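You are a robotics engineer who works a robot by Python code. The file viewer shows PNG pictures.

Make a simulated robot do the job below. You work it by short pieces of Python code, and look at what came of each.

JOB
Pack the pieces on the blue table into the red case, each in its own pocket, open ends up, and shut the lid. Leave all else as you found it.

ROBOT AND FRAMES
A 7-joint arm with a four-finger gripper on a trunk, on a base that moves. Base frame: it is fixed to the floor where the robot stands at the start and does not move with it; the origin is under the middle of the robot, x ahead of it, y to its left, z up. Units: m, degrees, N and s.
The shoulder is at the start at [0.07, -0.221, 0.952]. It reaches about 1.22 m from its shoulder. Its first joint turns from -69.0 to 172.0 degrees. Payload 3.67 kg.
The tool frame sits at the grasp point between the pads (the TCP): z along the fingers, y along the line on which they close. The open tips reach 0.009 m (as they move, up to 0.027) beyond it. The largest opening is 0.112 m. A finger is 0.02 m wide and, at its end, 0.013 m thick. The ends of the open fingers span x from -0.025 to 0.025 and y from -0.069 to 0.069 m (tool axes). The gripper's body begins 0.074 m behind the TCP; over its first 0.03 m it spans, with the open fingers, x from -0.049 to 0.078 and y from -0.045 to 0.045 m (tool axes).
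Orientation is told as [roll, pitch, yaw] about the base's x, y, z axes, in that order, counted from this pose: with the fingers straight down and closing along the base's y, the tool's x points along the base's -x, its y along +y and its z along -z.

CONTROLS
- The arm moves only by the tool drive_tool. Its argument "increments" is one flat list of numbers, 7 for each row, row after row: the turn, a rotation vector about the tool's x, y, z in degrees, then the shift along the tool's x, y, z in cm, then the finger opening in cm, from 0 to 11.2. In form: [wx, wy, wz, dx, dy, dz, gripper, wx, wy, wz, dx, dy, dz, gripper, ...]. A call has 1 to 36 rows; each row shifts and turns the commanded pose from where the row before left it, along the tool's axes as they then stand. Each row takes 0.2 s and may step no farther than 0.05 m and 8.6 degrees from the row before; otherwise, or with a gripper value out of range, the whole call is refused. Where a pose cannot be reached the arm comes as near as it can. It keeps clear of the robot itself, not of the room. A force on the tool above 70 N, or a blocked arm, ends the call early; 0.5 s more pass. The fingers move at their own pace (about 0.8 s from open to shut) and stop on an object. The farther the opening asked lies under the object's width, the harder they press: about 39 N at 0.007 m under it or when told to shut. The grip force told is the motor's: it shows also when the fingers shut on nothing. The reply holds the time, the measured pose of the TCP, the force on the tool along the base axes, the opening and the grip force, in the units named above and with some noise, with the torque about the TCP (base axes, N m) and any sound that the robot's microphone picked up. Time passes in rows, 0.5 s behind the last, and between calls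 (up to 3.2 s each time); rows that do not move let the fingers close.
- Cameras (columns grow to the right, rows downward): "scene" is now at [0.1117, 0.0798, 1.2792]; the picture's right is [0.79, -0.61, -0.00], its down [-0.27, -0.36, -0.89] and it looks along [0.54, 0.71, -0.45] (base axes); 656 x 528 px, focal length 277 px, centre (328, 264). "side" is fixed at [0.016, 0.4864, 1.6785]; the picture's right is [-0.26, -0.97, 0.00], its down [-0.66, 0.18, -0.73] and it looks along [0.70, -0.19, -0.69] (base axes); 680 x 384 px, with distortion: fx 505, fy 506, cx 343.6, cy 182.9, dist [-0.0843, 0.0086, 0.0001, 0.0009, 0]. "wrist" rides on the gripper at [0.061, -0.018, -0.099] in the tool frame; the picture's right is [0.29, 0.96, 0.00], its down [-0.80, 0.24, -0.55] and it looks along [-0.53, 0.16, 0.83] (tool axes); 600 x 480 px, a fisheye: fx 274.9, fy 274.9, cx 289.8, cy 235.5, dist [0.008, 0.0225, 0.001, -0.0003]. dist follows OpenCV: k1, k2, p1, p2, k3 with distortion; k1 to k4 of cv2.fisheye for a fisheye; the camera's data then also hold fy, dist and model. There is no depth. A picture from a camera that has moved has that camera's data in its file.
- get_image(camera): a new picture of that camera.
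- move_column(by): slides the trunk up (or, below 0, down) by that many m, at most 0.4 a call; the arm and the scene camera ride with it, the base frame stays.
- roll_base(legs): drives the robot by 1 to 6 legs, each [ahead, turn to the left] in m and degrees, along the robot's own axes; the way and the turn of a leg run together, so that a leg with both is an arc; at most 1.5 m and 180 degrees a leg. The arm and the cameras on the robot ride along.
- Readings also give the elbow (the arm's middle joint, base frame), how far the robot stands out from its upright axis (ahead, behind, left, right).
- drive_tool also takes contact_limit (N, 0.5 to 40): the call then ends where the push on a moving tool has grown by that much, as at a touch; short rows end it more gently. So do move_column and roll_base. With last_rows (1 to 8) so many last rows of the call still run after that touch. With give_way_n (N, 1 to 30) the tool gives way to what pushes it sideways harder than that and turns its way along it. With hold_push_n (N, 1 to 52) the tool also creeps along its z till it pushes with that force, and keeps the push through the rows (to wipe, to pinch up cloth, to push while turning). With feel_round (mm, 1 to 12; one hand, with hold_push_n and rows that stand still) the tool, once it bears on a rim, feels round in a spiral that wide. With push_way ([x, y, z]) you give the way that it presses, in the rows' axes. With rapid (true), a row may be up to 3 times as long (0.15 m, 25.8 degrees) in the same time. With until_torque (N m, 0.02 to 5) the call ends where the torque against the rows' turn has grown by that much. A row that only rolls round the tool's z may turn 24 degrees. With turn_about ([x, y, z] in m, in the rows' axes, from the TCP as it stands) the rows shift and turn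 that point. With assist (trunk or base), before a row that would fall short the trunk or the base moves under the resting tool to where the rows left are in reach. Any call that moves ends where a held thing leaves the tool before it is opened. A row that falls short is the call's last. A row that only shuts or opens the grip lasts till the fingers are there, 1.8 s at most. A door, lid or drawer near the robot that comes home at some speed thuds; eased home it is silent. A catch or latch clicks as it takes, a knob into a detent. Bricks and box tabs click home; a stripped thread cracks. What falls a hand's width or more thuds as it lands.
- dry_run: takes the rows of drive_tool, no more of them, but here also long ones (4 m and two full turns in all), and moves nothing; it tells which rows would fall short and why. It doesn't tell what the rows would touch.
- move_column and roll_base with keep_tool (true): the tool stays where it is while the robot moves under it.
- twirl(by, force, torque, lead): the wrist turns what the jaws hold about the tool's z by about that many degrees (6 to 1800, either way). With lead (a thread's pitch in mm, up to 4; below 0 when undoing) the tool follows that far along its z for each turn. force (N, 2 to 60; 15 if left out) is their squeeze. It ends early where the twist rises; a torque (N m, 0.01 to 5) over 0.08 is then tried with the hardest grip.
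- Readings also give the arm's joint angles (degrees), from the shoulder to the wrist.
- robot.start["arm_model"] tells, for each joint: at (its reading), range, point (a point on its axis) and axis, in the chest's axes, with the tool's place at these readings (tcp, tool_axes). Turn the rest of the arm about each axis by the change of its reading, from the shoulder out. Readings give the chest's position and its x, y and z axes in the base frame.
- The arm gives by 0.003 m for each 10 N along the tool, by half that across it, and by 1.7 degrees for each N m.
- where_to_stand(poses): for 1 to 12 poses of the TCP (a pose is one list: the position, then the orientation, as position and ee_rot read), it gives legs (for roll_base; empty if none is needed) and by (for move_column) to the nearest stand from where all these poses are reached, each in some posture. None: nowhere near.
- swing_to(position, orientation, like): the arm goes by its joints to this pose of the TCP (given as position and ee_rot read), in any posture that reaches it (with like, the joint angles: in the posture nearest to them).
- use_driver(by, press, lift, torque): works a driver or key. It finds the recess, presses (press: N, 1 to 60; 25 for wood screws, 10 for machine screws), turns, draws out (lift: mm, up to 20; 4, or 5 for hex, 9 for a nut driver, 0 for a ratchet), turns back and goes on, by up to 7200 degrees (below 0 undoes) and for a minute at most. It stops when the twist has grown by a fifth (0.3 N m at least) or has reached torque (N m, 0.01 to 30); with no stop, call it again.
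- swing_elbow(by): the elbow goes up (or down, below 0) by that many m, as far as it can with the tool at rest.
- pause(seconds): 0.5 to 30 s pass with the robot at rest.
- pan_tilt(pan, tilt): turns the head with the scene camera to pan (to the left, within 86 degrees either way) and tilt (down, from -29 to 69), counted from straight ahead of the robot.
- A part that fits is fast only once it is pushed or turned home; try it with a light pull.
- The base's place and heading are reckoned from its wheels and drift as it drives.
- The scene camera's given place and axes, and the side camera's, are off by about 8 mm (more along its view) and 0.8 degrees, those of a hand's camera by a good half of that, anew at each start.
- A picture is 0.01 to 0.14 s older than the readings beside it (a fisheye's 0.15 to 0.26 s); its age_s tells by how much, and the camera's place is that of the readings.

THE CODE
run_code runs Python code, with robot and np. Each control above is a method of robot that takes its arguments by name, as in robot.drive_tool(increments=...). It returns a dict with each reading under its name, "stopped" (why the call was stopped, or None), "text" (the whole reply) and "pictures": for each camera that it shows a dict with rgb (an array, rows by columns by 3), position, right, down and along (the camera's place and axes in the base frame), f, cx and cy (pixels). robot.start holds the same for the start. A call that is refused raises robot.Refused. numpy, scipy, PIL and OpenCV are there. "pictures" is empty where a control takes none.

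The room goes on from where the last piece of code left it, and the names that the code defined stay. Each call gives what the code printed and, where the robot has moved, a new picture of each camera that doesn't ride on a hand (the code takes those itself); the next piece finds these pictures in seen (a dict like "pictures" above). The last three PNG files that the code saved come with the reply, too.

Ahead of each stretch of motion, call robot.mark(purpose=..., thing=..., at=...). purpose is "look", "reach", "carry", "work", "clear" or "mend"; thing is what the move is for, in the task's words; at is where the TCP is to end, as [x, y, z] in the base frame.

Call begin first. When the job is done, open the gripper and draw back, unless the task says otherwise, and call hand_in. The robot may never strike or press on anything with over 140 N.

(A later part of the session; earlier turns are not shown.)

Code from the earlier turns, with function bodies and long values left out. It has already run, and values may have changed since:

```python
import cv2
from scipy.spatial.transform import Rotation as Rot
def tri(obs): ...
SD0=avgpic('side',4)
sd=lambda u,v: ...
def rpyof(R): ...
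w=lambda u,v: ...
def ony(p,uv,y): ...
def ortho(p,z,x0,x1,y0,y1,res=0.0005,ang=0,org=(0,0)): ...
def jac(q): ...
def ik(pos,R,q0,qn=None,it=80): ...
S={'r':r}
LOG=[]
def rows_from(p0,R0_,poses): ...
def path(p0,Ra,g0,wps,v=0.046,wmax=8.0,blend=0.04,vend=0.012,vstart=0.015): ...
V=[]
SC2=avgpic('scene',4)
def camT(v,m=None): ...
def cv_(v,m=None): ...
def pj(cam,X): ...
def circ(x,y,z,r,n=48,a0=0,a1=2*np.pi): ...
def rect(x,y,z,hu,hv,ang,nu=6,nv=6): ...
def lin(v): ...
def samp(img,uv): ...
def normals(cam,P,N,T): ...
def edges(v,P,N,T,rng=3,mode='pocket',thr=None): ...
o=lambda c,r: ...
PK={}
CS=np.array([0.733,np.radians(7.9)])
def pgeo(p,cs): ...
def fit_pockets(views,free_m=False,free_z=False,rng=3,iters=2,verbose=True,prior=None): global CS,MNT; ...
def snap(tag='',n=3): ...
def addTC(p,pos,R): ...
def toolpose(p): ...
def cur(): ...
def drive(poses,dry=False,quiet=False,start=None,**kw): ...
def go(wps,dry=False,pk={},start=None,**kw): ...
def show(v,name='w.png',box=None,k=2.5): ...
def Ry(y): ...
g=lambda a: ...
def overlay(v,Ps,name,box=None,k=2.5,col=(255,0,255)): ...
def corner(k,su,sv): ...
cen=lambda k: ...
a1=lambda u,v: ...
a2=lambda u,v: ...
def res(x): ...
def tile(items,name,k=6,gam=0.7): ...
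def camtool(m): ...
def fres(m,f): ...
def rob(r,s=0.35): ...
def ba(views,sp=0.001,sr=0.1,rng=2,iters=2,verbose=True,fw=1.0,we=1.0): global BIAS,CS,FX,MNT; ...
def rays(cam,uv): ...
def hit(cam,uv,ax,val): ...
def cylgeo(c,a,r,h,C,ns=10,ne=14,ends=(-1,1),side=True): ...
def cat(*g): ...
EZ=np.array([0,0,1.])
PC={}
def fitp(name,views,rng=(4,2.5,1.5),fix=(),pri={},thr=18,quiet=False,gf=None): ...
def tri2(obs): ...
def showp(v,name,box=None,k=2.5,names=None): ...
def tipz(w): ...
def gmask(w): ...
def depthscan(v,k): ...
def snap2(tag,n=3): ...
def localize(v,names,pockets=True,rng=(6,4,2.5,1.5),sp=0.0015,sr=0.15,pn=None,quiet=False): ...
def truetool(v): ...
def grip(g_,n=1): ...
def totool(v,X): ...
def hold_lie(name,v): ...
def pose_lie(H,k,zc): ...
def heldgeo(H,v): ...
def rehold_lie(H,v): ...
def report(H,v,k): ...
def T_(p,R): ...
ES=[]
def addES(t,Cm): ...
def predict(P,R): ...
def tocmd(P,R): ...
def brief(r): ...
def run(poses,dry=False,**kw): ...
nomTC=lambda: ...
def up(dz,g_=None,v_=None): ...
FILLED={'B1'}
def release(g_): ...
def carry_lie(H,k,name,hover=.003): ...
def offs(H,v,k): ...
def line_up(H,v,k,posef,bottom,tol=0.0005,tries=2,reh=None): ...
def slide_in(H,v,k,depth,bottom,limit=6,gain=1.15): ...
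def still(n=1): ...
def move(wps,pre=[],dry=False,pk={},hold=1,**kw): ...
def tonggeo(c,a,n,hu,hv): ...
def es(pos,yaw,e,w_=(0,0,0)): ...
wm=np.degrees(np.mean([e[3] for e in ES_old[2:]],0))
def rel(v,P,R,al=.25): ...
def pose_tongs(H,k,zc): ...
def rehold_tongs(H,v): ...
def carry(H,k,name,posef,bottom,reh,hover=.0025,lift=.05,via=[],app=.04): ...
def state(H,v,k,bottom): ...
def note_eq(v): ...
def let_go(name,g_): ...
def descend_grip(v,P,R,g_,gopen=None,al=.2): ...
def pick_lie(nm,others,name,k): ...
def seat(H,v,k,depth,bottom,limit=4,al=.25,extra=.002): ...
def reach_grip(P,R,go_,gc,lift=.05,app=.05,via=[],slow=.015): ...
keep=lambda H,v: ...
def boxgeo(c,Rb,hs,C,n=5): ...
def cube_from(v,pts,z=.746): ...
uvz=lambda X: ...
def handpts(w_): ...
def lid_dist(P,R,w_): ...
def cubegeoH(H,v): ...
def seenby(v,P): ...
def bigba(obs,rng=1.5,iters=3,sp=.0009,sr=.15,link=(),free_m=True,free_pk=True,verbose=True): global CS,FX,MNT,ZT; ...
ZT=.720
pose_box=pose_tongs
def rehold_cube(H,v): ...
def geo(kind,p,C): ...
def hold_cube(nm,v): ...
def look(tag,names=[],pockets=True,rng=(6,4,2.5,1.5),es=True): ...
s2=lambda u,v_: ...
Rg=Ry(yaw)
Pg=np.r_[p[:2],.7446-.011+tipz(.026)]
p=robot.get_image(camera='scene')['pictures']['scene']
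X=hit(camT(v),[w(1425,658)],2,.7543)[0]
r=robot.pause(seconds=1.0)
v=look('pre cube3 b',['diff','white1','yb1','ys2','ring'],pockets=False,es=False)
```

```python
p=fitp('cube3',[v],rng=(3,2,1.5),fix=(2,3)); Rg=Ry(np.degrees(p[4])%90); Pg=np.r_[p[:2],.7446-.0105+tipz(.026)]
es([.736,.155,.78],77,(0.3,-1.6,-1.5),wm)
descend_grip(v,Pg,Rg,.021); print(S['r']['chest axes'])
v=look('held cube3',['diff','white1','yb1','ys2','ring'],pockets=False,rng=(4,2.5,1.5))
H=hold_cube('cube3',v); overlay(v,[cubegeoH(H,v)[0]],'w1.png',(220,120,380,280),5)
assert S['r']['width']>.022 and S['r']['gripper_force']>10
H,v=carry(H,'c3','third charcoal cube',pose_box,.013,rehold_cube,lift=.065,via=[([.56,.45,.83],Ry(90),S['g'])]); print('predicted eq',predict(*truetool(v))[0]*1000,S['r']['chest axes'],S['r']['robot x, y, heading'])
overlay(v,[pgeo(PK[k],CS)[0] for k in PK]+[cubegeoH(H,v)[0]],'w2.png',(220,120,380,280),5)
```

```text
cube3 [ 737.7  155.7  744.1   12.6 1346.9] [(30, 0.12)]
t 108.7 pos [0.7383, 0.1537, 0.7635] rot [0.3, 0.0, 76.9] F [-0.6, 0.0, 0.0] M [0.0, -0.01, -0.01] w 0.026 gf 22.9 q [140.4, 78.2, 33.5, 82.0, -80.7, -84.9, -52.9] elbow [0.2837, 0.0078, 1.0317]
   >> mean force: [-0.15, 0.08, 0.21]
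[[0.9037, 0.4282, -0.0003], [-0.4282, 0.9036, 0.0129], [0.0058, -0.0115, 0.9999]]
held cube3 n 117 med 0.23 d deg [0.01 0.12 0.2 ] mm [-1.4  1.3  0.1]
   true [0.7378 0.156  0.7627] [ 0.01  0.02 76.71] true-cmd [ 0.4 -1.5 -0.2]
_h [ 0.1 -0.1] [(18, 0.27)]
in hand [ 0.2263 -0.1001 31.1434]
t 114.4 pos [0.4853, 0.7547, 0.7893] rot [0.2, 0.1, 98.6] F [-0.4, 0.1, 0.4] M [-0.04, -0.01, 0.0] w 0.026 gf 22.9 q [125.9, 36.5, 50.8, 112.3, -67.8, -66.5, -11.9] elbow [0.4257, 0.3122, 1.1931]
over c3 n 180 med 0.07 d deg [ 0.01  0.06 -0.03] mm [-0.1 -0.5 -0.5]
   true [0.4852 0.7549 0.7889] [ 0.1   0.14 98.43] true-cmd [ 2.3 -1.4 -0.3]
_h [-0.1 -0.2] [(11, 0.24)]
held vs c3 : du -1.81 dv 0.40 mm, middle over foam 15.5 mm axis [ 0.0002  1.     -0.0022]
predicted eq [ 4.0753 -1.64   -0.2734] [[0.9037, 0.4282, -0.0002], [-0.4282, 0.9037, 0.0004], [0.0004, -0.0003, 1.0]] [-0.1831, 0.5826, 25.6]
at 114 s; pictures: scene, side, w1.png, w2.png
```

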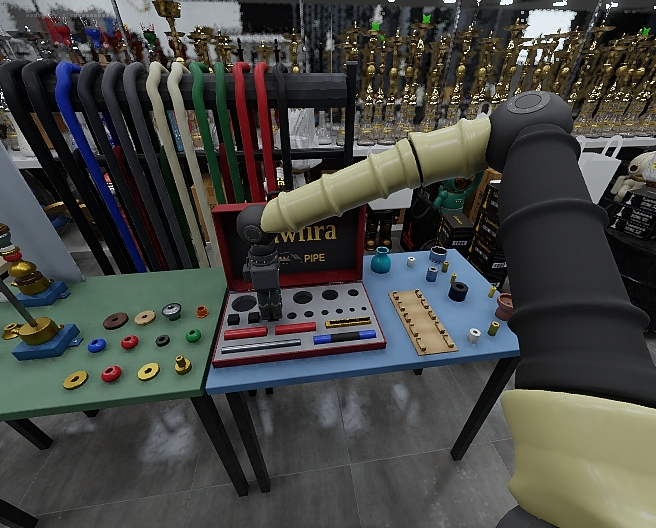

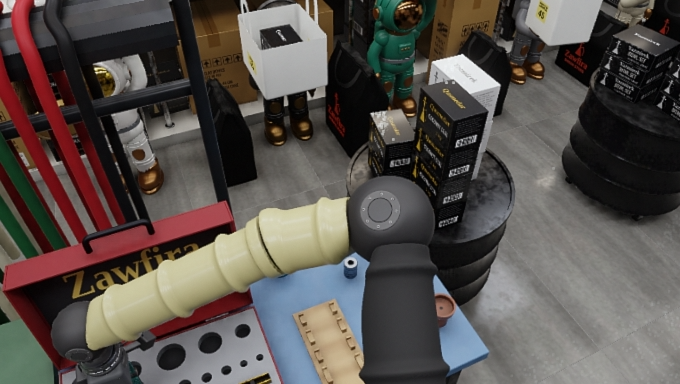

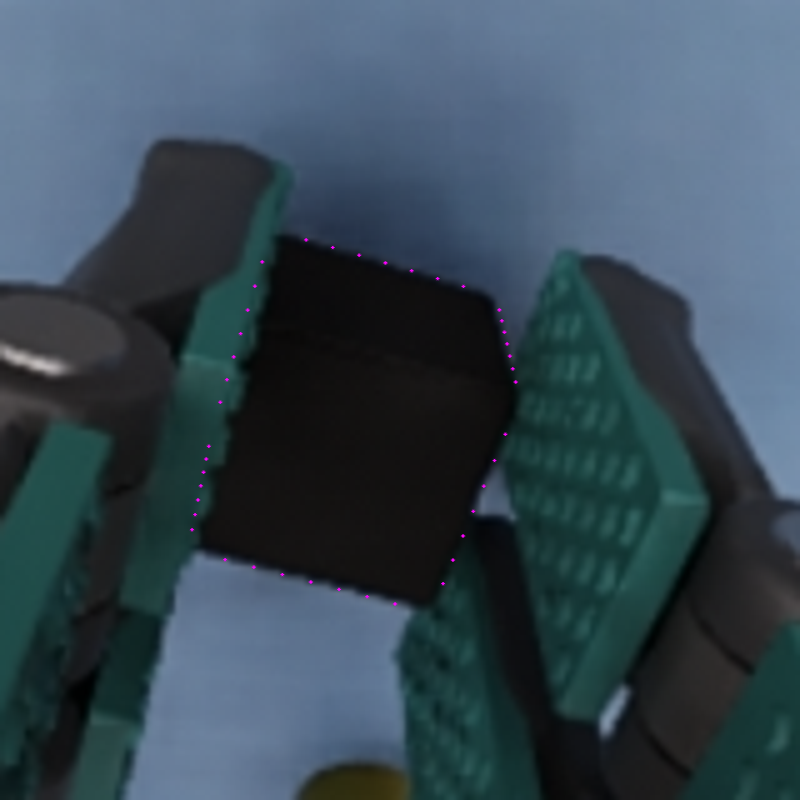

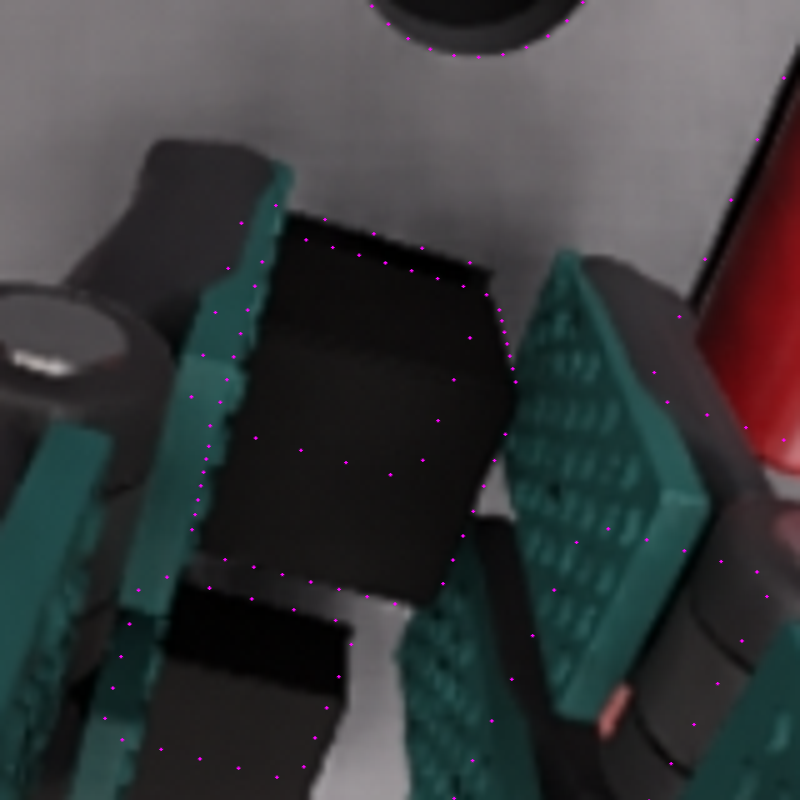

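```python
def seat(H,v,k,depth,bottom,limit=4,al=.4,extra=.002):
    d,h=offs(H,v,k); t=truetool(v); tr=(t[0]-S['C'][0])-predict(*t)[0]; tz=tr[2]; tr[2]=0; d=d-(1-al)*tr
    gap=max(h-bottom,0); dz=gap+depth+extra; p0,R=S['C']; p1=p0-d; n=int(np.ceil((dz-gap-.001)/.0035)); big=max(np.linalg.norm(d),np.linalg.norm(tr))
    gs=max(gap-max(tz,0),0)
    zs=([gs*.1,gs*.2,gs*.4,gs*.7] if big>.0012 else [gs*.15,gs*.4,gs*.75] if big>.0006 else [gs*.5])+[gap+.001]
    zs+=[gap+.001+(dz-gap-.001)*(i+1)/n for i in range(n)]; print('   correction',np.round(-d*1000,2))
    run([(p1-[0,0,z],R,S['g']) for z in zs],contact_limit=limit)
    return look('in '+k,rng=(4,2.5,1.5),es=False)
v=seat(H,v,'c3',.0105,.013); dep=state(H,v,'c3',.013); show(v,'w1.png',(200,100,400,300),4)
```

```text
correction [ 0.76 -0.01 -0.  ]
t 116.9 pos [0.4873, 0.7553, 0.7753] rot [0.2, 0.1, 98.6] F [0.3, 0.4, 1.8] M [0.03, 0.03, 0.0] w 0.026 gf 22.9 q [125.1, 36.4, 50.5, 112.3, -68.5, -65.8, -11.7] elbow [0.4264, 0.3157, 1.1852]
   >> stopped in row 9: the force on the tool changed by as much as was asked; the commanded pose now lies on the row's line, as far along as the tool got
in c3 n 173 med 0.06 d deg [-0.03  0.02  0.06] mm [-0.7  0.4 -0.2]
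   true [0.4865 0.7552 0.776 ] [ 0.12  0.15 98.44] true-cmd [ 2.9 -1.2 -0.3]
held vs c3 : du -0.43 dv 0.45 mm, middle over foam 2.6 mm axis [ 0.0001  1.     -0.0023]
   depth in pocket 10.4 mm, tips over foam 6.5 mm
at 117 s; pictures: scene, side, w1.png
```

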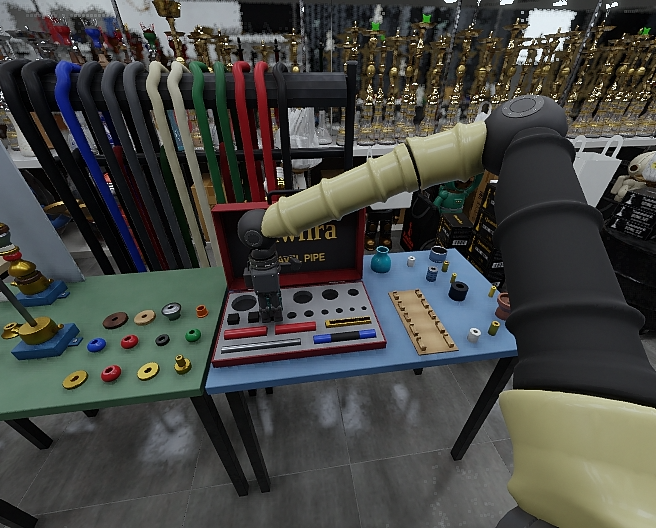

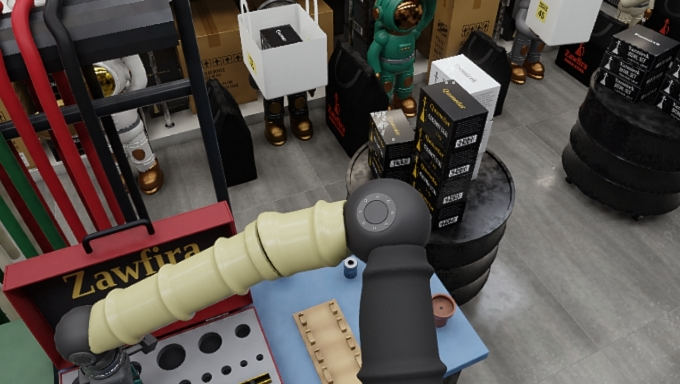

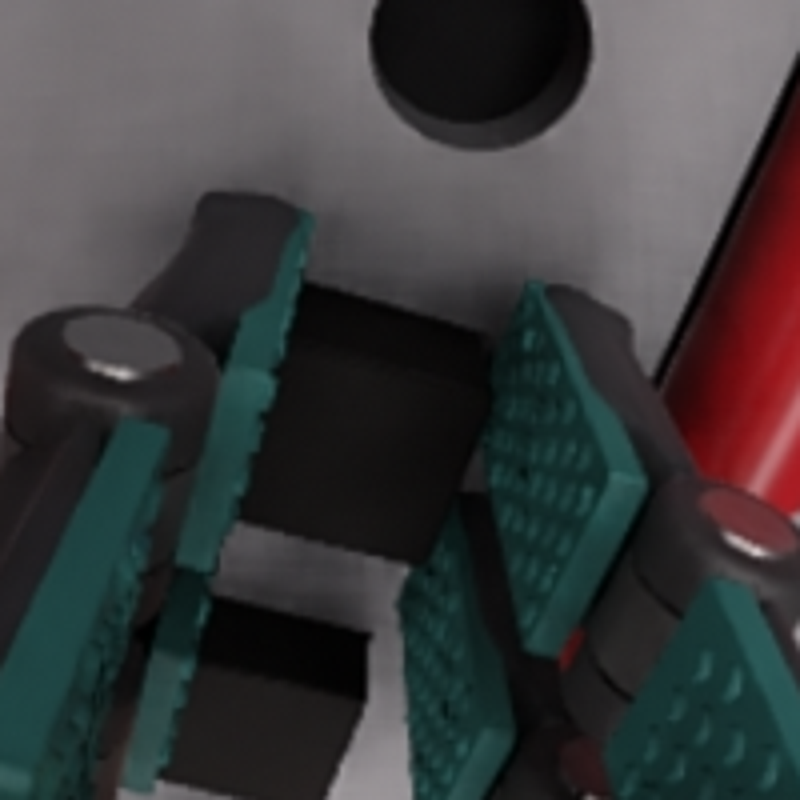

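```python
note_eq(v); FILLED.add('c3'); VN={v['tag']:v for v in V}
X=tri2([(V[2],w(100,487)),(VN['pre cube1'],w(222,622))]); PC['vase']=('rim',np.r_[X,.0205]); fitp('vase',[V[2],VN['pre cube1'],VN['held cube1'],V[1]],rng=(3,2,1.5))
X=hit(camT(V[1]),[w(36,267)],2,.755)[0]; PC['cup']=('stand',np.r_[X,.0275,ZT]); fitp('cup',[V[1],V[0]],rng=(5,3,2,1.5),pri={4:(ZT,.0002),3:(.0278,.0003)})
X=hit(camT(VN['pre cube3']),[w(1466,527)],2,.768)[0]; print('bowl approx',X, tri([(SC2,s2(1282,516)),(SD0,sd(1325,376))]))
PC['bowl']=('rim',np.r_[.522,.133,.77,.031])
overlay(V[1],[geo(*PC[n_],camT(V[1])[1])[0] for n_ in('cup','vase')],'w1.png',(0,60,160,260),5)
ONT={'white1':.013,'white2':.013,'yb1':.009,'yb2':.009,'ys1':.007,'ys2':.007,'diff':.016,'ring':.024,'cup':.029,'bowl':.036,'vase':.035}
def clear_path(rows,skip=(),held=None):
    best={}
    for i,(P,R,g_) in enumerate(rows):
        P=P+predict(P,R)[0]; best['lid']=min(best.get('lid',9),lid_dist(P,R,g_))
        X=P+np.vstack([handpts(g_)]+([held] if held is not None else []))@R.T
        for nm,rad in ONT.items():
            if nm in skip: continue
            p=PC[nm][1]; d=np.hypot(np.maximum(np.hypot(*(X[:,:2]-p[:2]).T)-rad,0),np.maximum(X[:,2]-p[2],0)).min(); best[nm]=min(best.get(nm,9),d)
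    o_={k:round(float(x)*1000) for k,x in best.items() if x<.04}; print('   clearance mm',o_); return min(best.values())
def handpts(w_):
    P=[[x,y,z] for x in np.linspace(-.049,.03,9) for y in np.linspace(-.046,.046,9) for z in(-.074,-.1,-.125,-.15)]
    P+=[[x,y,z] for x in(.06,.08) for y in(-.04,.005) for z in(-.085,-.13)]
    P+=[[x,s*(w_/2+y),tipz(w_)+z] for x in(-.026,-.013,0,.013,.026) for s in(-1,1) for y,z in((0,.001),(.014,.001),(.015,-.02),(.023,-.048))]
    P+=[[.045*np.cos(a),.045*np.sin(a),z] for a in np.linspace(0,6.28,16) for z in(-.17,-.2,-.222,-.245)]
    return np.array(P)
def move(wps,pre=[],dry=False,pk={},hold=1,post=None,skip=(),held=None,minc=.008,**kw):
    W_=[w_[1:] if isinstance(w_[0],str) else (*tocmd(w_[0],w_[1]),*w_[2:]) for w_ in wps]
    p,R=(pre[-1][:2] if pre else S['C']); k=dict(vend=.003); k.update(pk)
    rows=list(pre)+path(p,R,S['g'],W_,**k); rows+=[rows[-1]]*hold
    c=clear_path(rows,skip,held)
    if post is not None: rows+=[(*rows[-1][:2],post)]
    d=robot.dry_run(increments=rows_from(*S['C'],rows))['text']
    if dry or 'every row is in reach' not in d: print(len(rows),'rows:',d); assert dry,'not in reach'; return
    assert c>minc,'too close'
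    return run(rows,**kw)
RY=Ry(90+np.degrees(CS[1]))
p=PC['white1'][1]; Pg=np.r_[p[:2],p[2]-.0105+tipz(.022)]
wp=[up(.045),([.56,.45,.83],RY,.04),(Pg+[0,0,.06],RY,.04),(Pg+[0,0,.015],RY,.04),(Pg,RY,.04,.004)]
move(wp,skip=('white1',),dry=True)
```

```text
vase [750.3 434.7 792.1  20.2] [(40, 0.2), (40, 0.14), (39, 0.19), (15, 0.06)]
cup [807.8 221.7 759.1  27.5 718.6] [(34, 0.17), (12, 0.18)]
bowl approx [0.5111 0.1332 0.768 ] (array([0.5241, 0.1407, 0.78  ]), [0.0012224752034956305, 0.0012224752034956314])
   clearance mm {'diff': 37, 'vase': 10}
21 rows: every row is in reach
at 117 s; pictures: scene, side, w1.png
```

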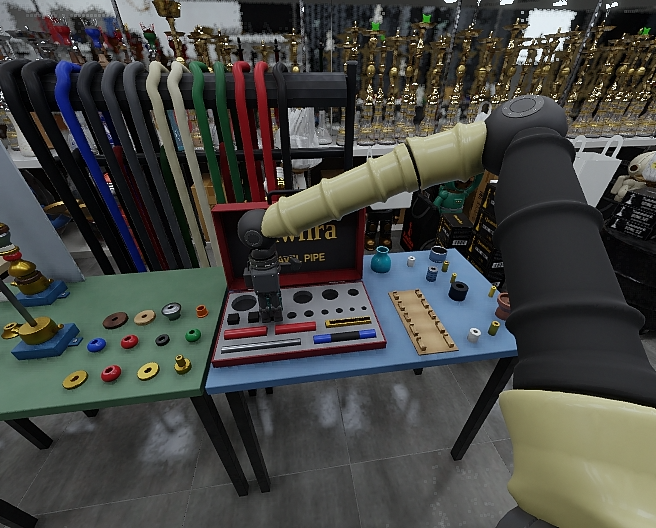

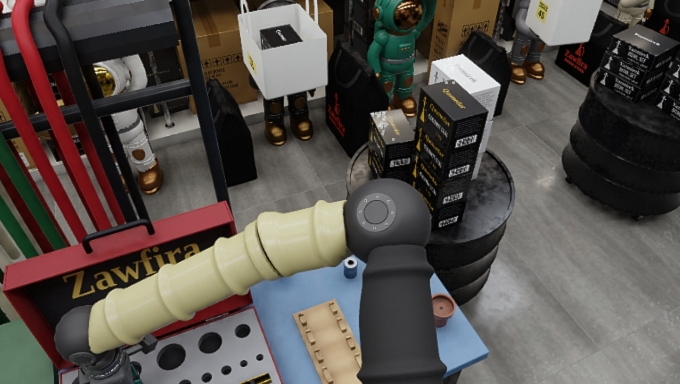

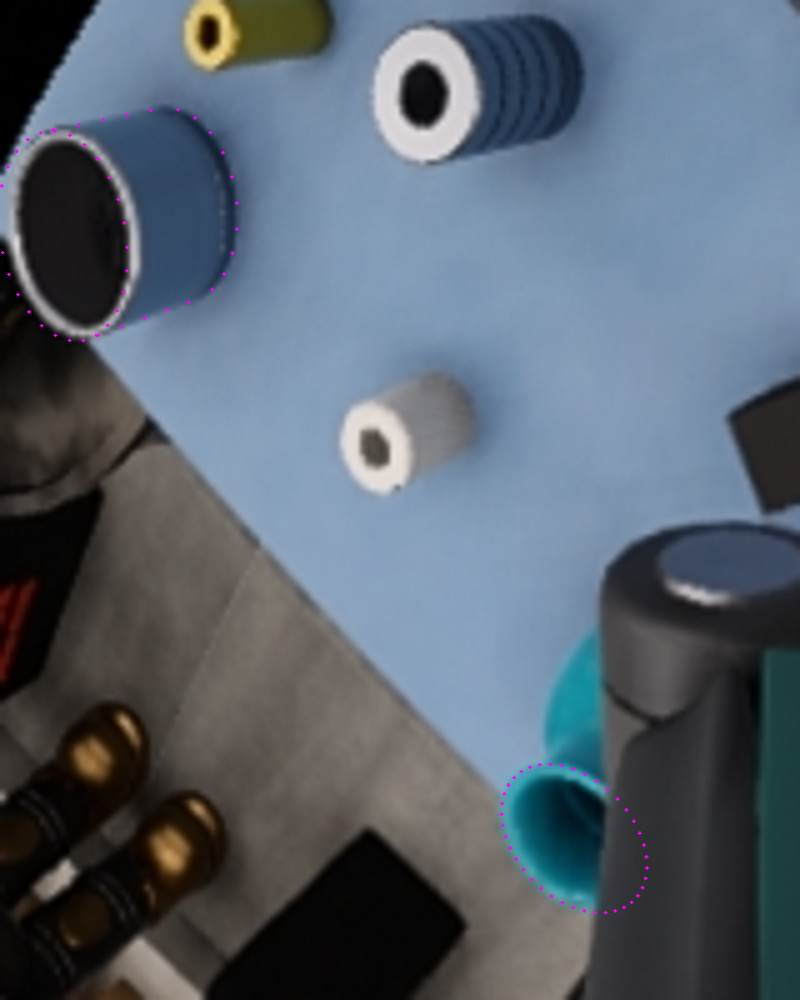

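```python
let_go('third charcoal cube',.035)
robot.mark(purpose='reach',thing='far white ring',at=list(Pg))
move([up(.045),([.56,.41,.835],RY,.04),(Pg+[0,0,.06],RY,.04),(Pg+[0,0,.015],RY,.04),(Pg,RY,.04,.004)],skip=('white1',),post=.017,pk=dict(vend=.002)); print(S['r']['chest axes'])
def others(nm): return [k for k in ONT if k!=nm and k not in('bowl','cup')]
v=look('held white1',others('white1'),pockets=False,rng=(5,3,2,1.5))
def standgeoH(H,v):
    pt,R=truetool(v); n=R@H['n']; c=pt+R@H['c']; e1=np.cross(n,[1,0,0]); e1/=np.linalg.norm(e1); e2=np.cross(n,e1); a=(np.arange(40)+.5)/40*2*np.pi
    N=np.cos(a)[:,None]*e1+np.sin(a)[:,None]*e2
    return cat((c+n*H['h']+H['r']*N,N,np.cross(n,N)),cylgeo(c,n,H['r'],H['h'],camT(v)[1],ns=6,ne=16,ends=(-1,)))
def refit_stand(H,v,rng=(4,2.5,1.5,1.2),ys=.0005,tilt=0):
    def mk(p):
        n=H['n']+np.r_[p[2:4],0]; return dict(H,c=H['c']+np.r_[p[:2],0],n=n/np.linalg.norm(n))
    PC['_h']=('x',np.zeros(4)); p=fitp('_h',[v],rng=rng,gf=lambda p,C:standgeoH(mk(p),v),pri={1:(0,ys),2:(0,tilt or 1e-5),3:(0,tilt or 1e-5)}); del PC['_h']; return mk(p)
def hold_stand(nm,v,r_=None):
    p=PC[nm][1]; pt,R=truetool(v); h=(p[2]-ZT)/2; c=totool(v,np.r_[p[:2],ZT+h]); c[1]=-.0002
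    H=refit_stand(dict(name=nm,c=c,n=EZ@R,a=np.array([-1.,0,0]),r=r_ or p[3],h=h),v); print('in hand',H['c']*1000,H['n']); return H
H=hold_stand('white1',v); overlay(v,[standgeoH(H,v)[0]],'w1.png',(240,140,350,260),8); show(v,'w2.png',k=2)
```

```text
t 117.4 pos [0.4851, 0.7546, 0.776] rot [0.2, 0.1, 98.6] F [0.1, 0.4, 0.4] M [0.02, 0.02, -0.03] w 0.0343 gf 0.1 q [125.1, 36.4, 50.5, 112.4, -68.6, -65.7, -11.6] elbow [0.4264, 0.3157, 1.1852]
   >> mean force: [-0.09, 0.27, 0.2]
   clearance mm {'diff': 37, 'vase': 24}
t 122.2 pos [0.7662, 0.3255, 0.7641] rot [0.3, 0.0, 98.6] F [0.2, -0.3, 0.0] M [-0.02, -0.03, -0.01] w 0.0216 gf 12.7 q [128.3, 64.5, 38.8, 82.5, -72.1, -77.3, -64.2] elbow [0.3556, 0.0938, 1.0834]
   >> mean force: [0.33, -0.28, 0.21]
[[0.9037, 0.4282, -0.0003], [-0.4282, 0.9037, 0.0009], [0.0007, -0.0007, 1.0]]
held white1 n 185 med 0.48 d deg [ 0.11 -0.22 -0.02] mm [ 0.6 -0.8  0.6]
   true [0.7662 0.3255 0.764 ] [ 0.35  0.19 98.46] true-cmd [ 0.8 -3.3  0.4]
_h [ 1.1  0.   0.  -0. ] [(31, 0.27)]
in hand [-0.9571 -0.1962 31.2707] [ 0.0033  0.0061 -1.    ]
at 122 s; pictures: scene, side, w1.png, w2.png
```

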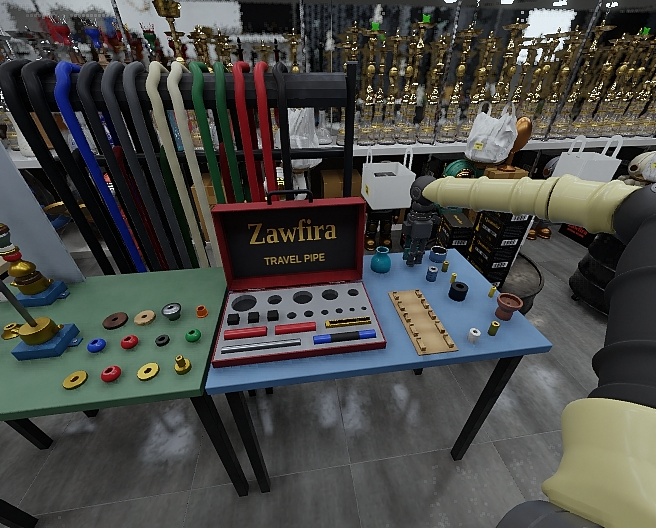

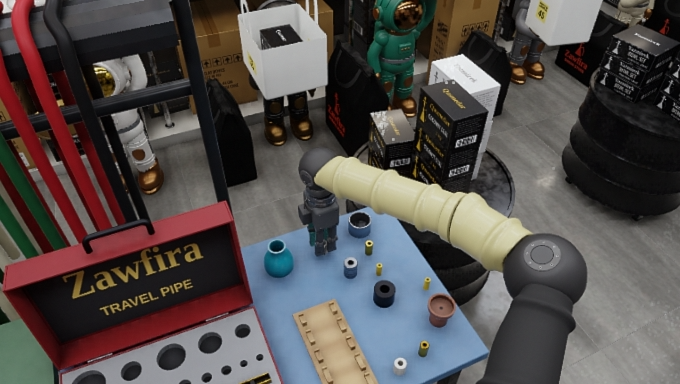

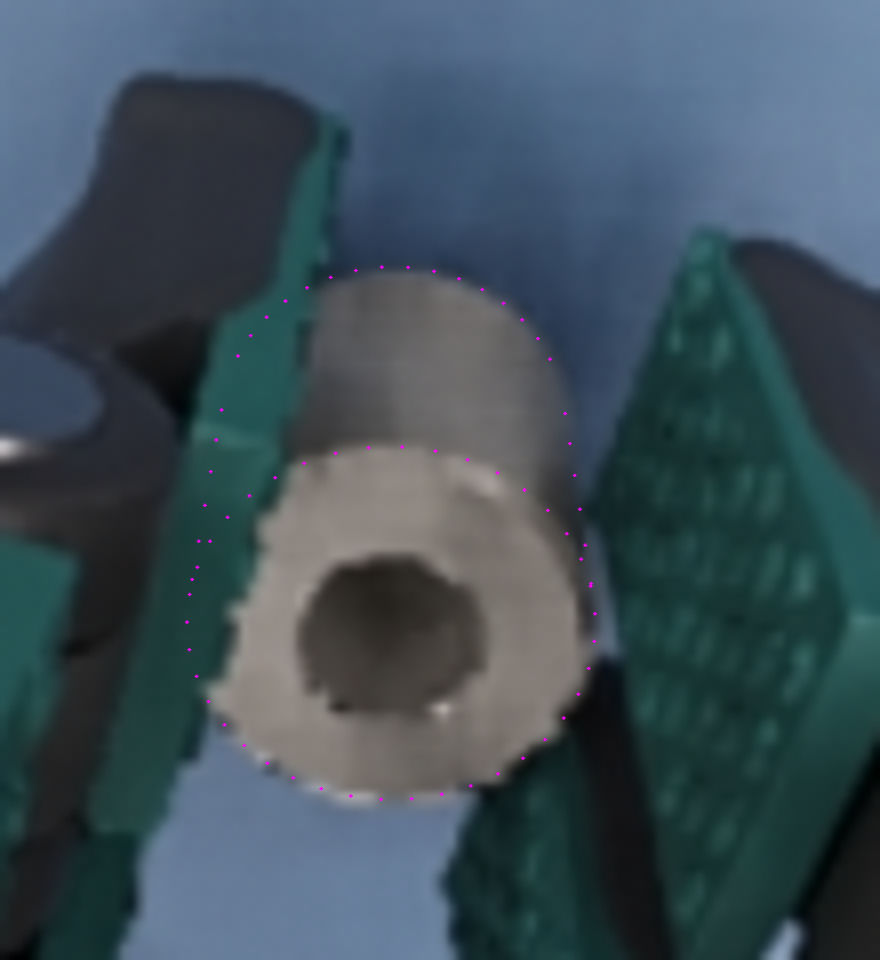

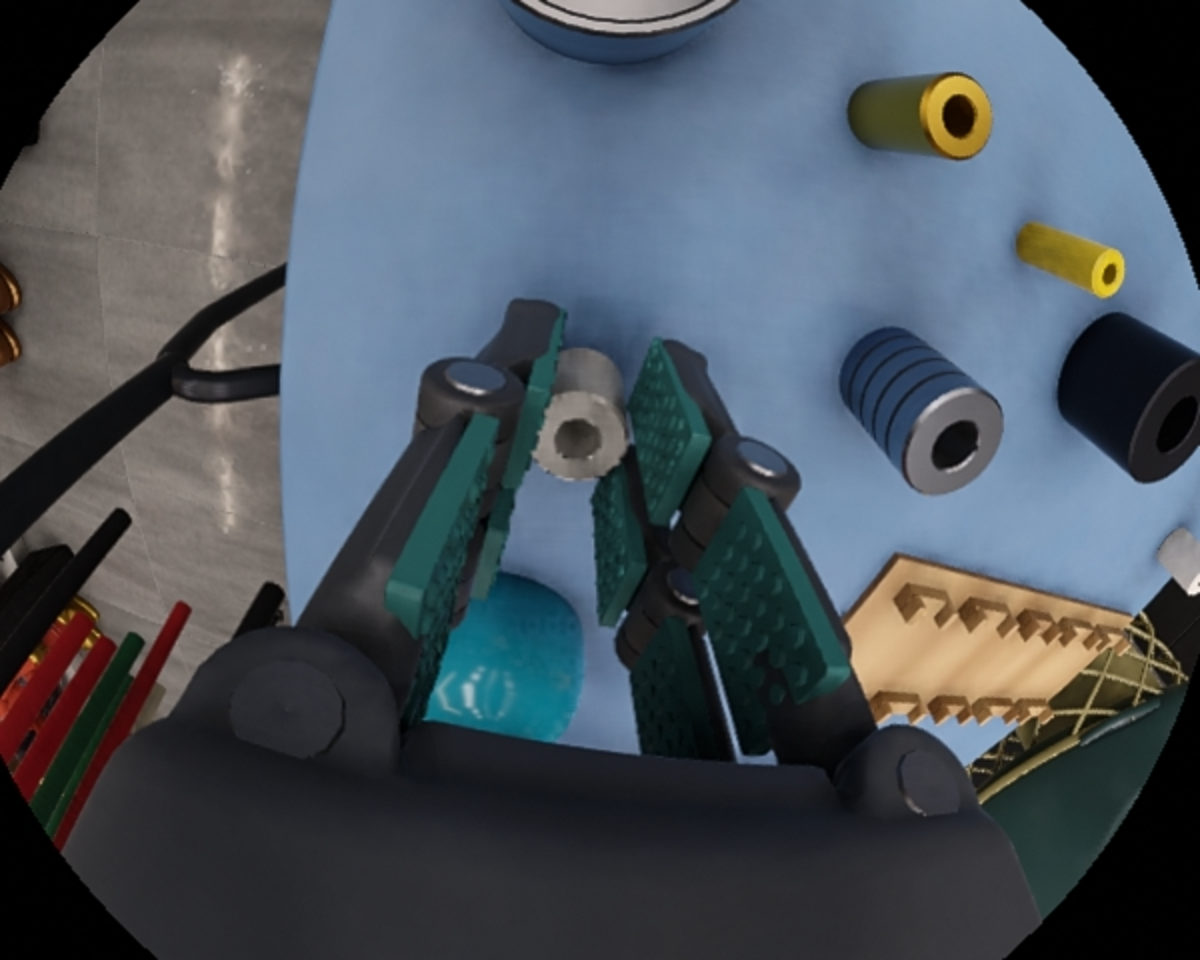

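```python
del ONT['white1']
def pose_stand(H,k,zc):
    n=RY@H['n']; R=Rot.from_rotvec(np.cross(n,EZ)).as_matrix()@RY; return np.r_[PK[k][:2],zc]-R@H['c'],R
def heldpts(H): return np.array([H['c']-H['n']*H['h']+H['r']*np.array([np.cos(a),np.sin(a),0]) for a in np.linspace(0,6.28,12)])
def reh_stand(H,v):
    H2=refit_stand(H,v,rng=(2.5,1.5,1.2),ys=.0003); return H2
def carry_stand(H,k,name,via,lift=.06,hover=.003,reh=reh_stand,app=.045):
    P,R=pose_stand(H,k,CS[0]+H['h']+hover); g_=S['g']
    robot.mark(purpose='carry',thing=name,at=list(P-[0,0,hover+.015]))
    move([up(lift)]+[(x,R,g_) for x in via]+[(P+[0,0,app],R,g_),(P+[0,0,.012],R,g_),(P,R,g_,.003)],hold=1,held=heldpts(H))
    v=look('over '+k,es=False); H=reh(H,v); report(H,v,k); print('   predicted eq',predict(*truetool(v))[0]*1000)
    overlay(v,[pgeo(PK[k],CS)[0],standgeoH(H,v)[0]],'w1.png',(220,120,380,280),5); return H,v
H,v=carry_stand(H,'s1','far white ring',[[.57,.40,.835]])
```

```text
clearance mm {'vase': 29}
t 126.5 pos [0.4906, 0.7072, 0.7919] rot [0.4, 0.3, 98.5] F [-0.3, -0.6, -0.6] M [-0.03, 0.01, -0.01] w 0.0216 gf 18.2 q [128.6, 41.3, 48.2, 114.9, -68.3, -67.3, -14.6] elbow [0.4112, 0.2657, 1.1934]
over s1 n 186 med 0.07 d deg [-0.1  -0.01 -0.  ] mm [-1.2 -1.2  0.5]
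   true [0.4922 0.7067 0.7936] [ 0.36  0.23 98.46] true-cmd [ 1.3 -0.9  2.7]
_h [-0.1  0.1  0.  -0. ] [(27, 0.23)]
held vs s1 : du -2.06 dv 0.88 mm, middle over foam 20.0 mm axis [-0.0022  1.     -0.0039]
   predicted eq [ 3.4169 -1.4071 -0.2312]
at 127 s; pictures: scene, side, w1.png
```

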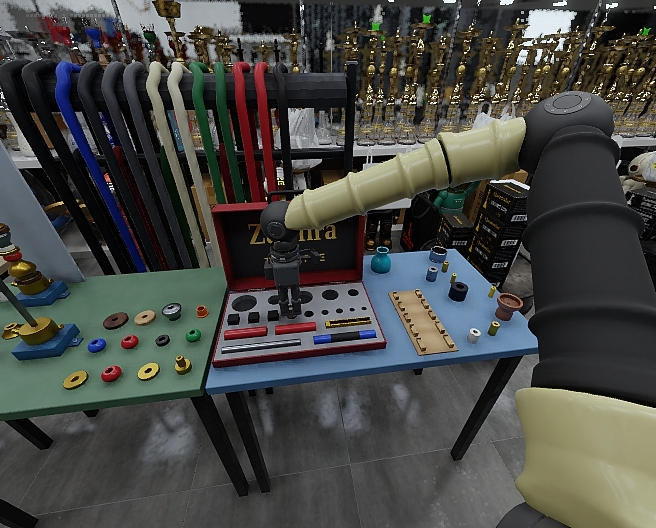

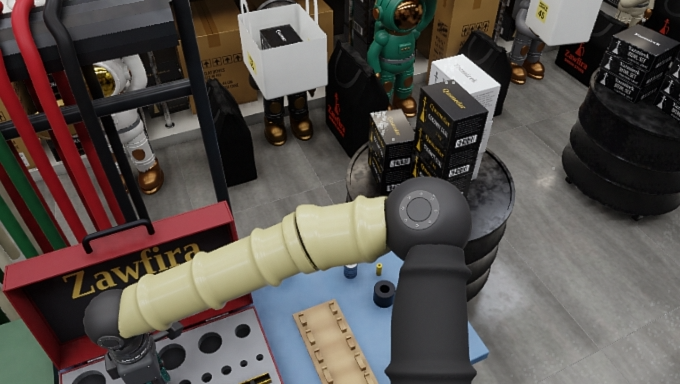

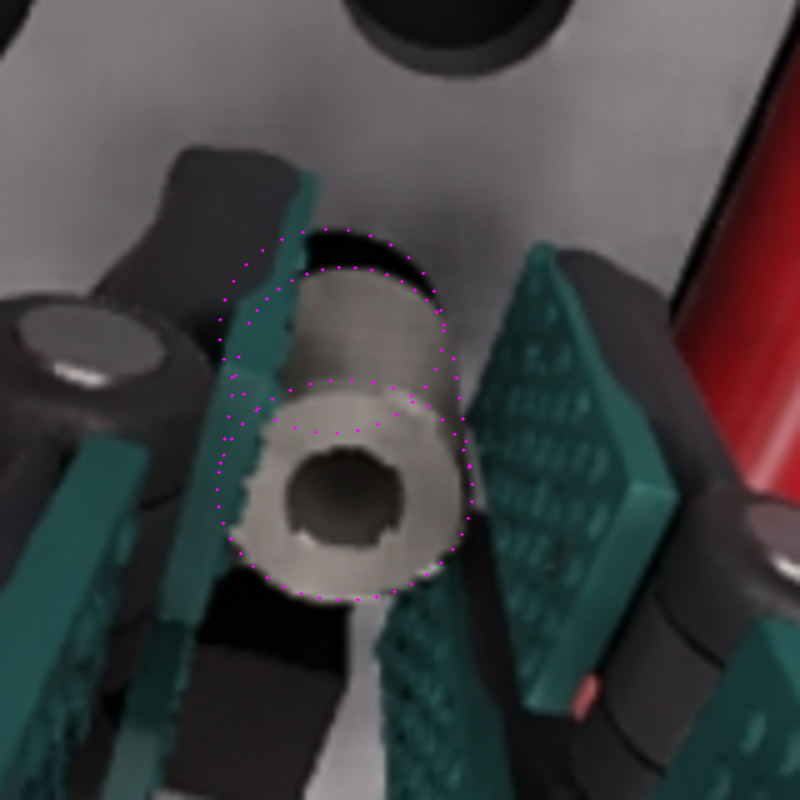

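```python
def seat_stand(H,v,k,depth=.016,al=.5,limit=4):
    v=seat(H,v,k,depth,H['h'],al=al,limit=limit); dep=state(H,v,k,H['h']); overlay(v,[pgeo(PK[k],CS)[0],standgeoH(H,v)[0]],'w2.png',(220,120,380,280),5); return v,dep
v,dep=seat_stand(H,v,'s1')
```

```text
correction [ 1.11 -0.3  -0.  ]
t 128.3 pos [0.4934, 0.7064, 0.7861] rot [0.4, 0.2, 98.5] F [-0.2, -0.1, -0.2] M [-0.02, 0.0, 0.07] w 0.0216 gf 18.1 q [128.3, 41.2, 47.7, 114.8, -68.6, -66.7, -14.7] elbow [0.4151, 0.2692, 1.1869]
   >> stopped in row 6: the force on the tool changed by as much as was asked; the commanded pose now lies on the row's line, as far along as the tool got
in s1 n 180 med 0.07 d deg [-0.01 -0.   -0.03] mm [-0.7  0.3 -0.4]
   true [0.4934 0.7066 0.786 ] [ 0.32  0.26 98.48] true-cmd [ 1.5 -0.7 -0.2]
held vs s1 : du -0.81 dv 0.53 mm, middle over foam 12.5 mm axis [-0.0026  1.     -0.0046]
   depth in pocket 1.7 mm, tips over foam 16.5 mm
at 128 s; pictures: scene, side, w2.png
```

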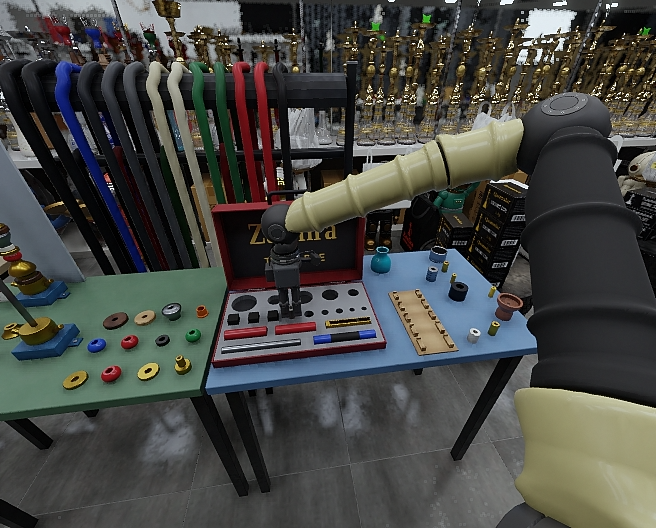

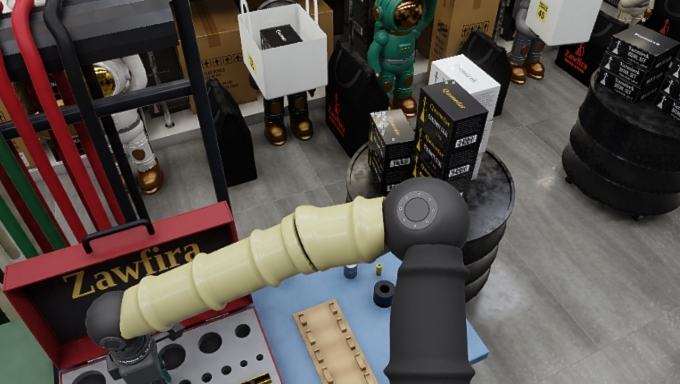

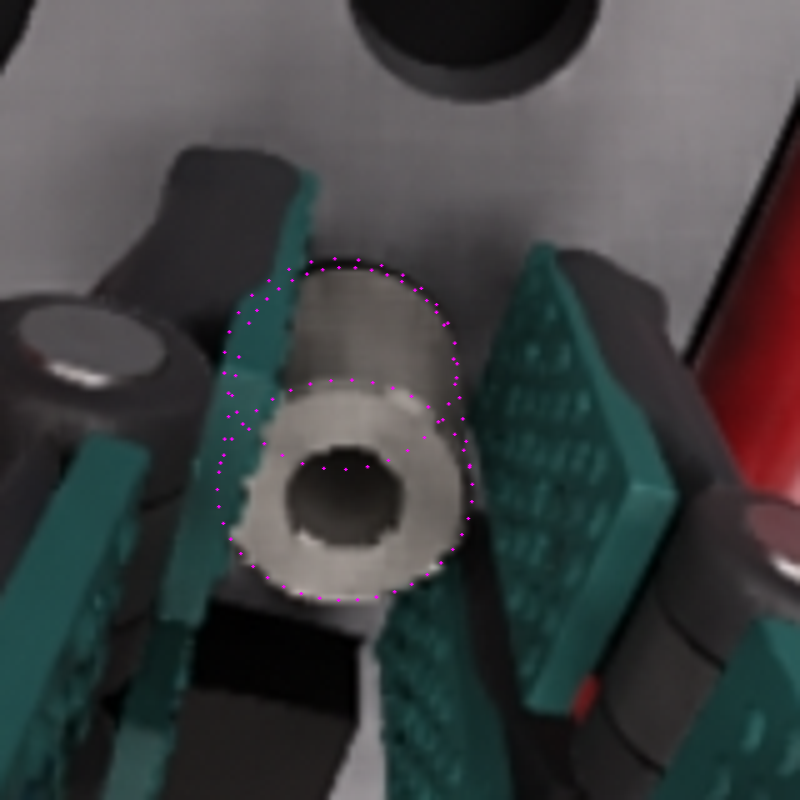

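```python
H['c'][0]=-.0006
v=slide_in(H,v,'s1',.016,H['h'],limit=5,gain=1.1); dep=state(H,v,'s1',H['h']); overlay(v,[pgeo(PK['s1'],CS)[0],standgeoH(H,v)[0]],'w2.png',(220,120,380,280),5)
```

```text
t 130.5 pos [0.494, 0.706, 0.7706] rot [0.4, 0.2, 98.5] F [-0.1, -0.3, 4.7] M [0.0, 0.02, 0.0] w 0.0216 gf 18.0 q [127.5, 40.9, 46.9, 114.9, -69.5, -65.4, -14.4] elbow [0.417, 0.2738, 1.1826]
in s1 n 170 med 0.07 d deg [ 0.09  0.   -0.03] mm [ 0.5  0.4 -0.7]
   true [0.4945 0.7061 0.7717] [ 0.28  0.25 98.43] true-cmd [ 1.7 -1.2  1.3]
held vs s1 : du 0.22 dv -0.52 mm, middle over foam -1.8 mm axis [-0.0017  1.     -0.0044]
   depth in pocket 16.0 mm, tips over foam 2.2 mm
at 131 s; pictures: scene, side, w2.png
```

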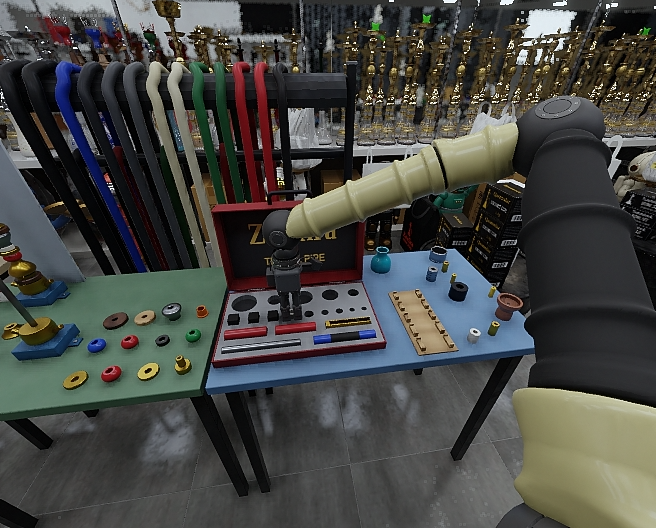

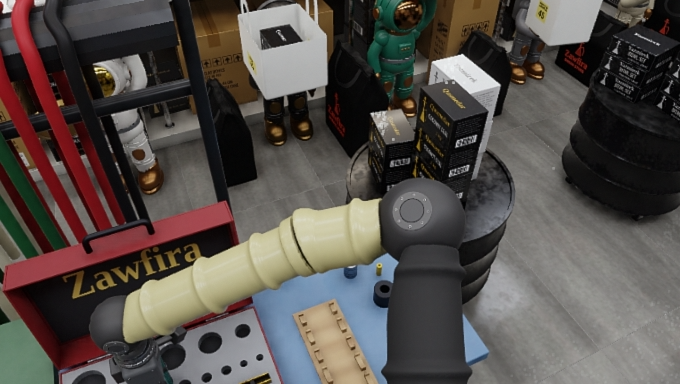

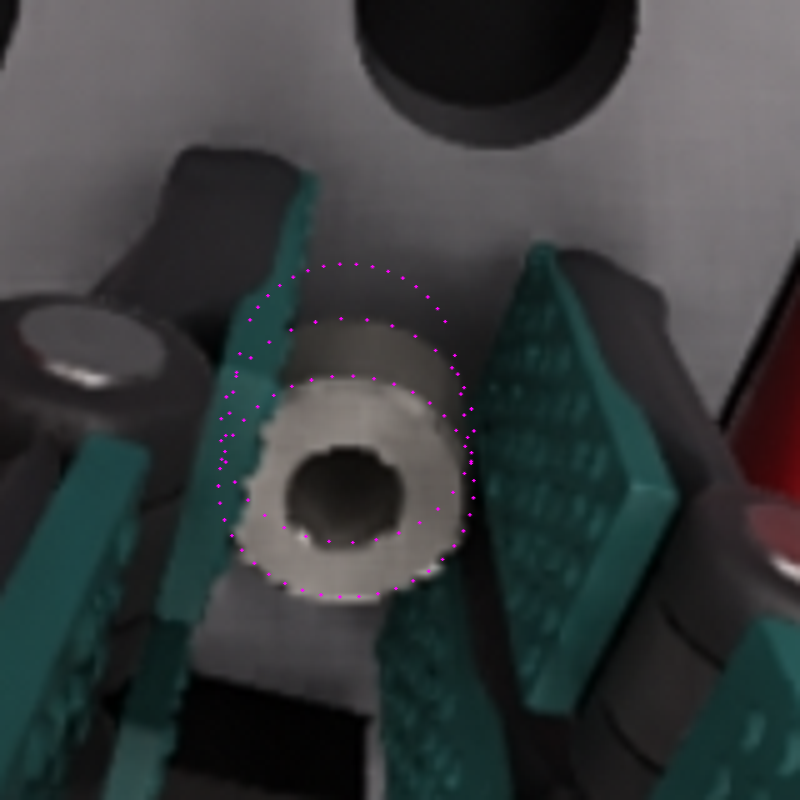

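```python
def note_eq(v,gain=.6):
    t=truetool(v); e=t[0]-S['C'][0]; pe=predict(*t)[0]; res_=(e-pe)*[1,1,0]
    for s_ in ES: s_[2][:]+=gain*res_
    e[2]=pe[2]; ES.append((t[0].copy(),rpyof(t[1])[2],e,Rot.from_matrix(t[1]@S['C'][1].T).as_rotvec()))
note_eq(v,.8); FILLED.add('s1')
def fetch_stand(nm,name,prev,gprev,depth,gopen,gclose,via,R=None,wgrip=None,lift=.045,app=.06):
    R=RY if R is None else R; p=PC[nm][1]; Pg=np.r_[p[:2],p[2]-depth+tipz(wgrip or 2*p[3]-.003)]
    wp=lambda:[up(lift)]+[(x,R,gopen) for x in via]+[(Pg+[0,0,app],R,gopen),(Pg+[0,0,.015],R,gopen),(Pg,R,gopen,.004)]
    g0=S['g']; S['g']=gprev; move(wp(),skip=(nm,),dry=True); S['g']=g0
    let_go(prev,gprev); robot.mark(purpose='reach',thing=name,at=list(Pg))
    move(wp(),skip=(nm,),post=gclose,pk=dict(vend=.002)); print('   lean',S['r']['chest axes'][1][2])
    del ONT[nm]; v=look('held '+nm,others(nm),pockets=False,rng=(5,3,2,1.5)); return v
v=fetch_stand('white2','near white ring','far white ring',.032,.0105,.04,.017,[[.46,.40,.83]])
H=hold_stand('white2',v); overlay(v,[standgeoH(H,v)[0]],'w1.png',(240,140,350,260),6); show(v,'w2.png',k=2)
```

```text
clearance mm {'yb2': 25}
19 rows: every row is in reach
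t 131.1 pos [0.4941, 0.7058, 0.7702] rot [0.2, 0.1, 98.6] F [-1.1, -1.1, 2.2] M [0.04, -0.02, 0.01] w 0.0314 gf 0.0 q [127.5, 40.9, 46.9, 114.9, -69.6, -65.3, -14.4] elbow [0.4177, 0.2721, 1.1841]
   >> mean force: [-0.82, -0.13, 2.73]
   clearance mm {'yb2': 25}
t 135.5 pos [0.4362, 0.2535, 0.7632] rot [0.4, 0.1, 98.5] F [-1.2, 0.5, 0.2] M [0.0, 0.0, 0.01] w 0.0211 gf 12.3 q [131.0, 107.8, 61.1, 129.7, -92.1, -105.9, -48.4] elbow [0.112, -0.0785, 0.8588]
   >> mean force: [0.05, 0.29, -0.26]
   lean 0.0007
held white2 n 64 med 0.24 d deg [-0.02 -0.4   0.35] mm [1.2 1.1 1.1]
   true [0.4358 0.2539 0.7653] [ 0.78 -0.02 98.15] true-cmd [ 1.4 -0.2  2.3]
_h [-2.8  0.4 -0.  -0. ] [(23, 0.15)]
in hand [-1.3861  0.1709 32.7292] [-0.0004  0.0136 -0.9999]
at 136 s; pictures: scene, side, w1.png, w2.png
```

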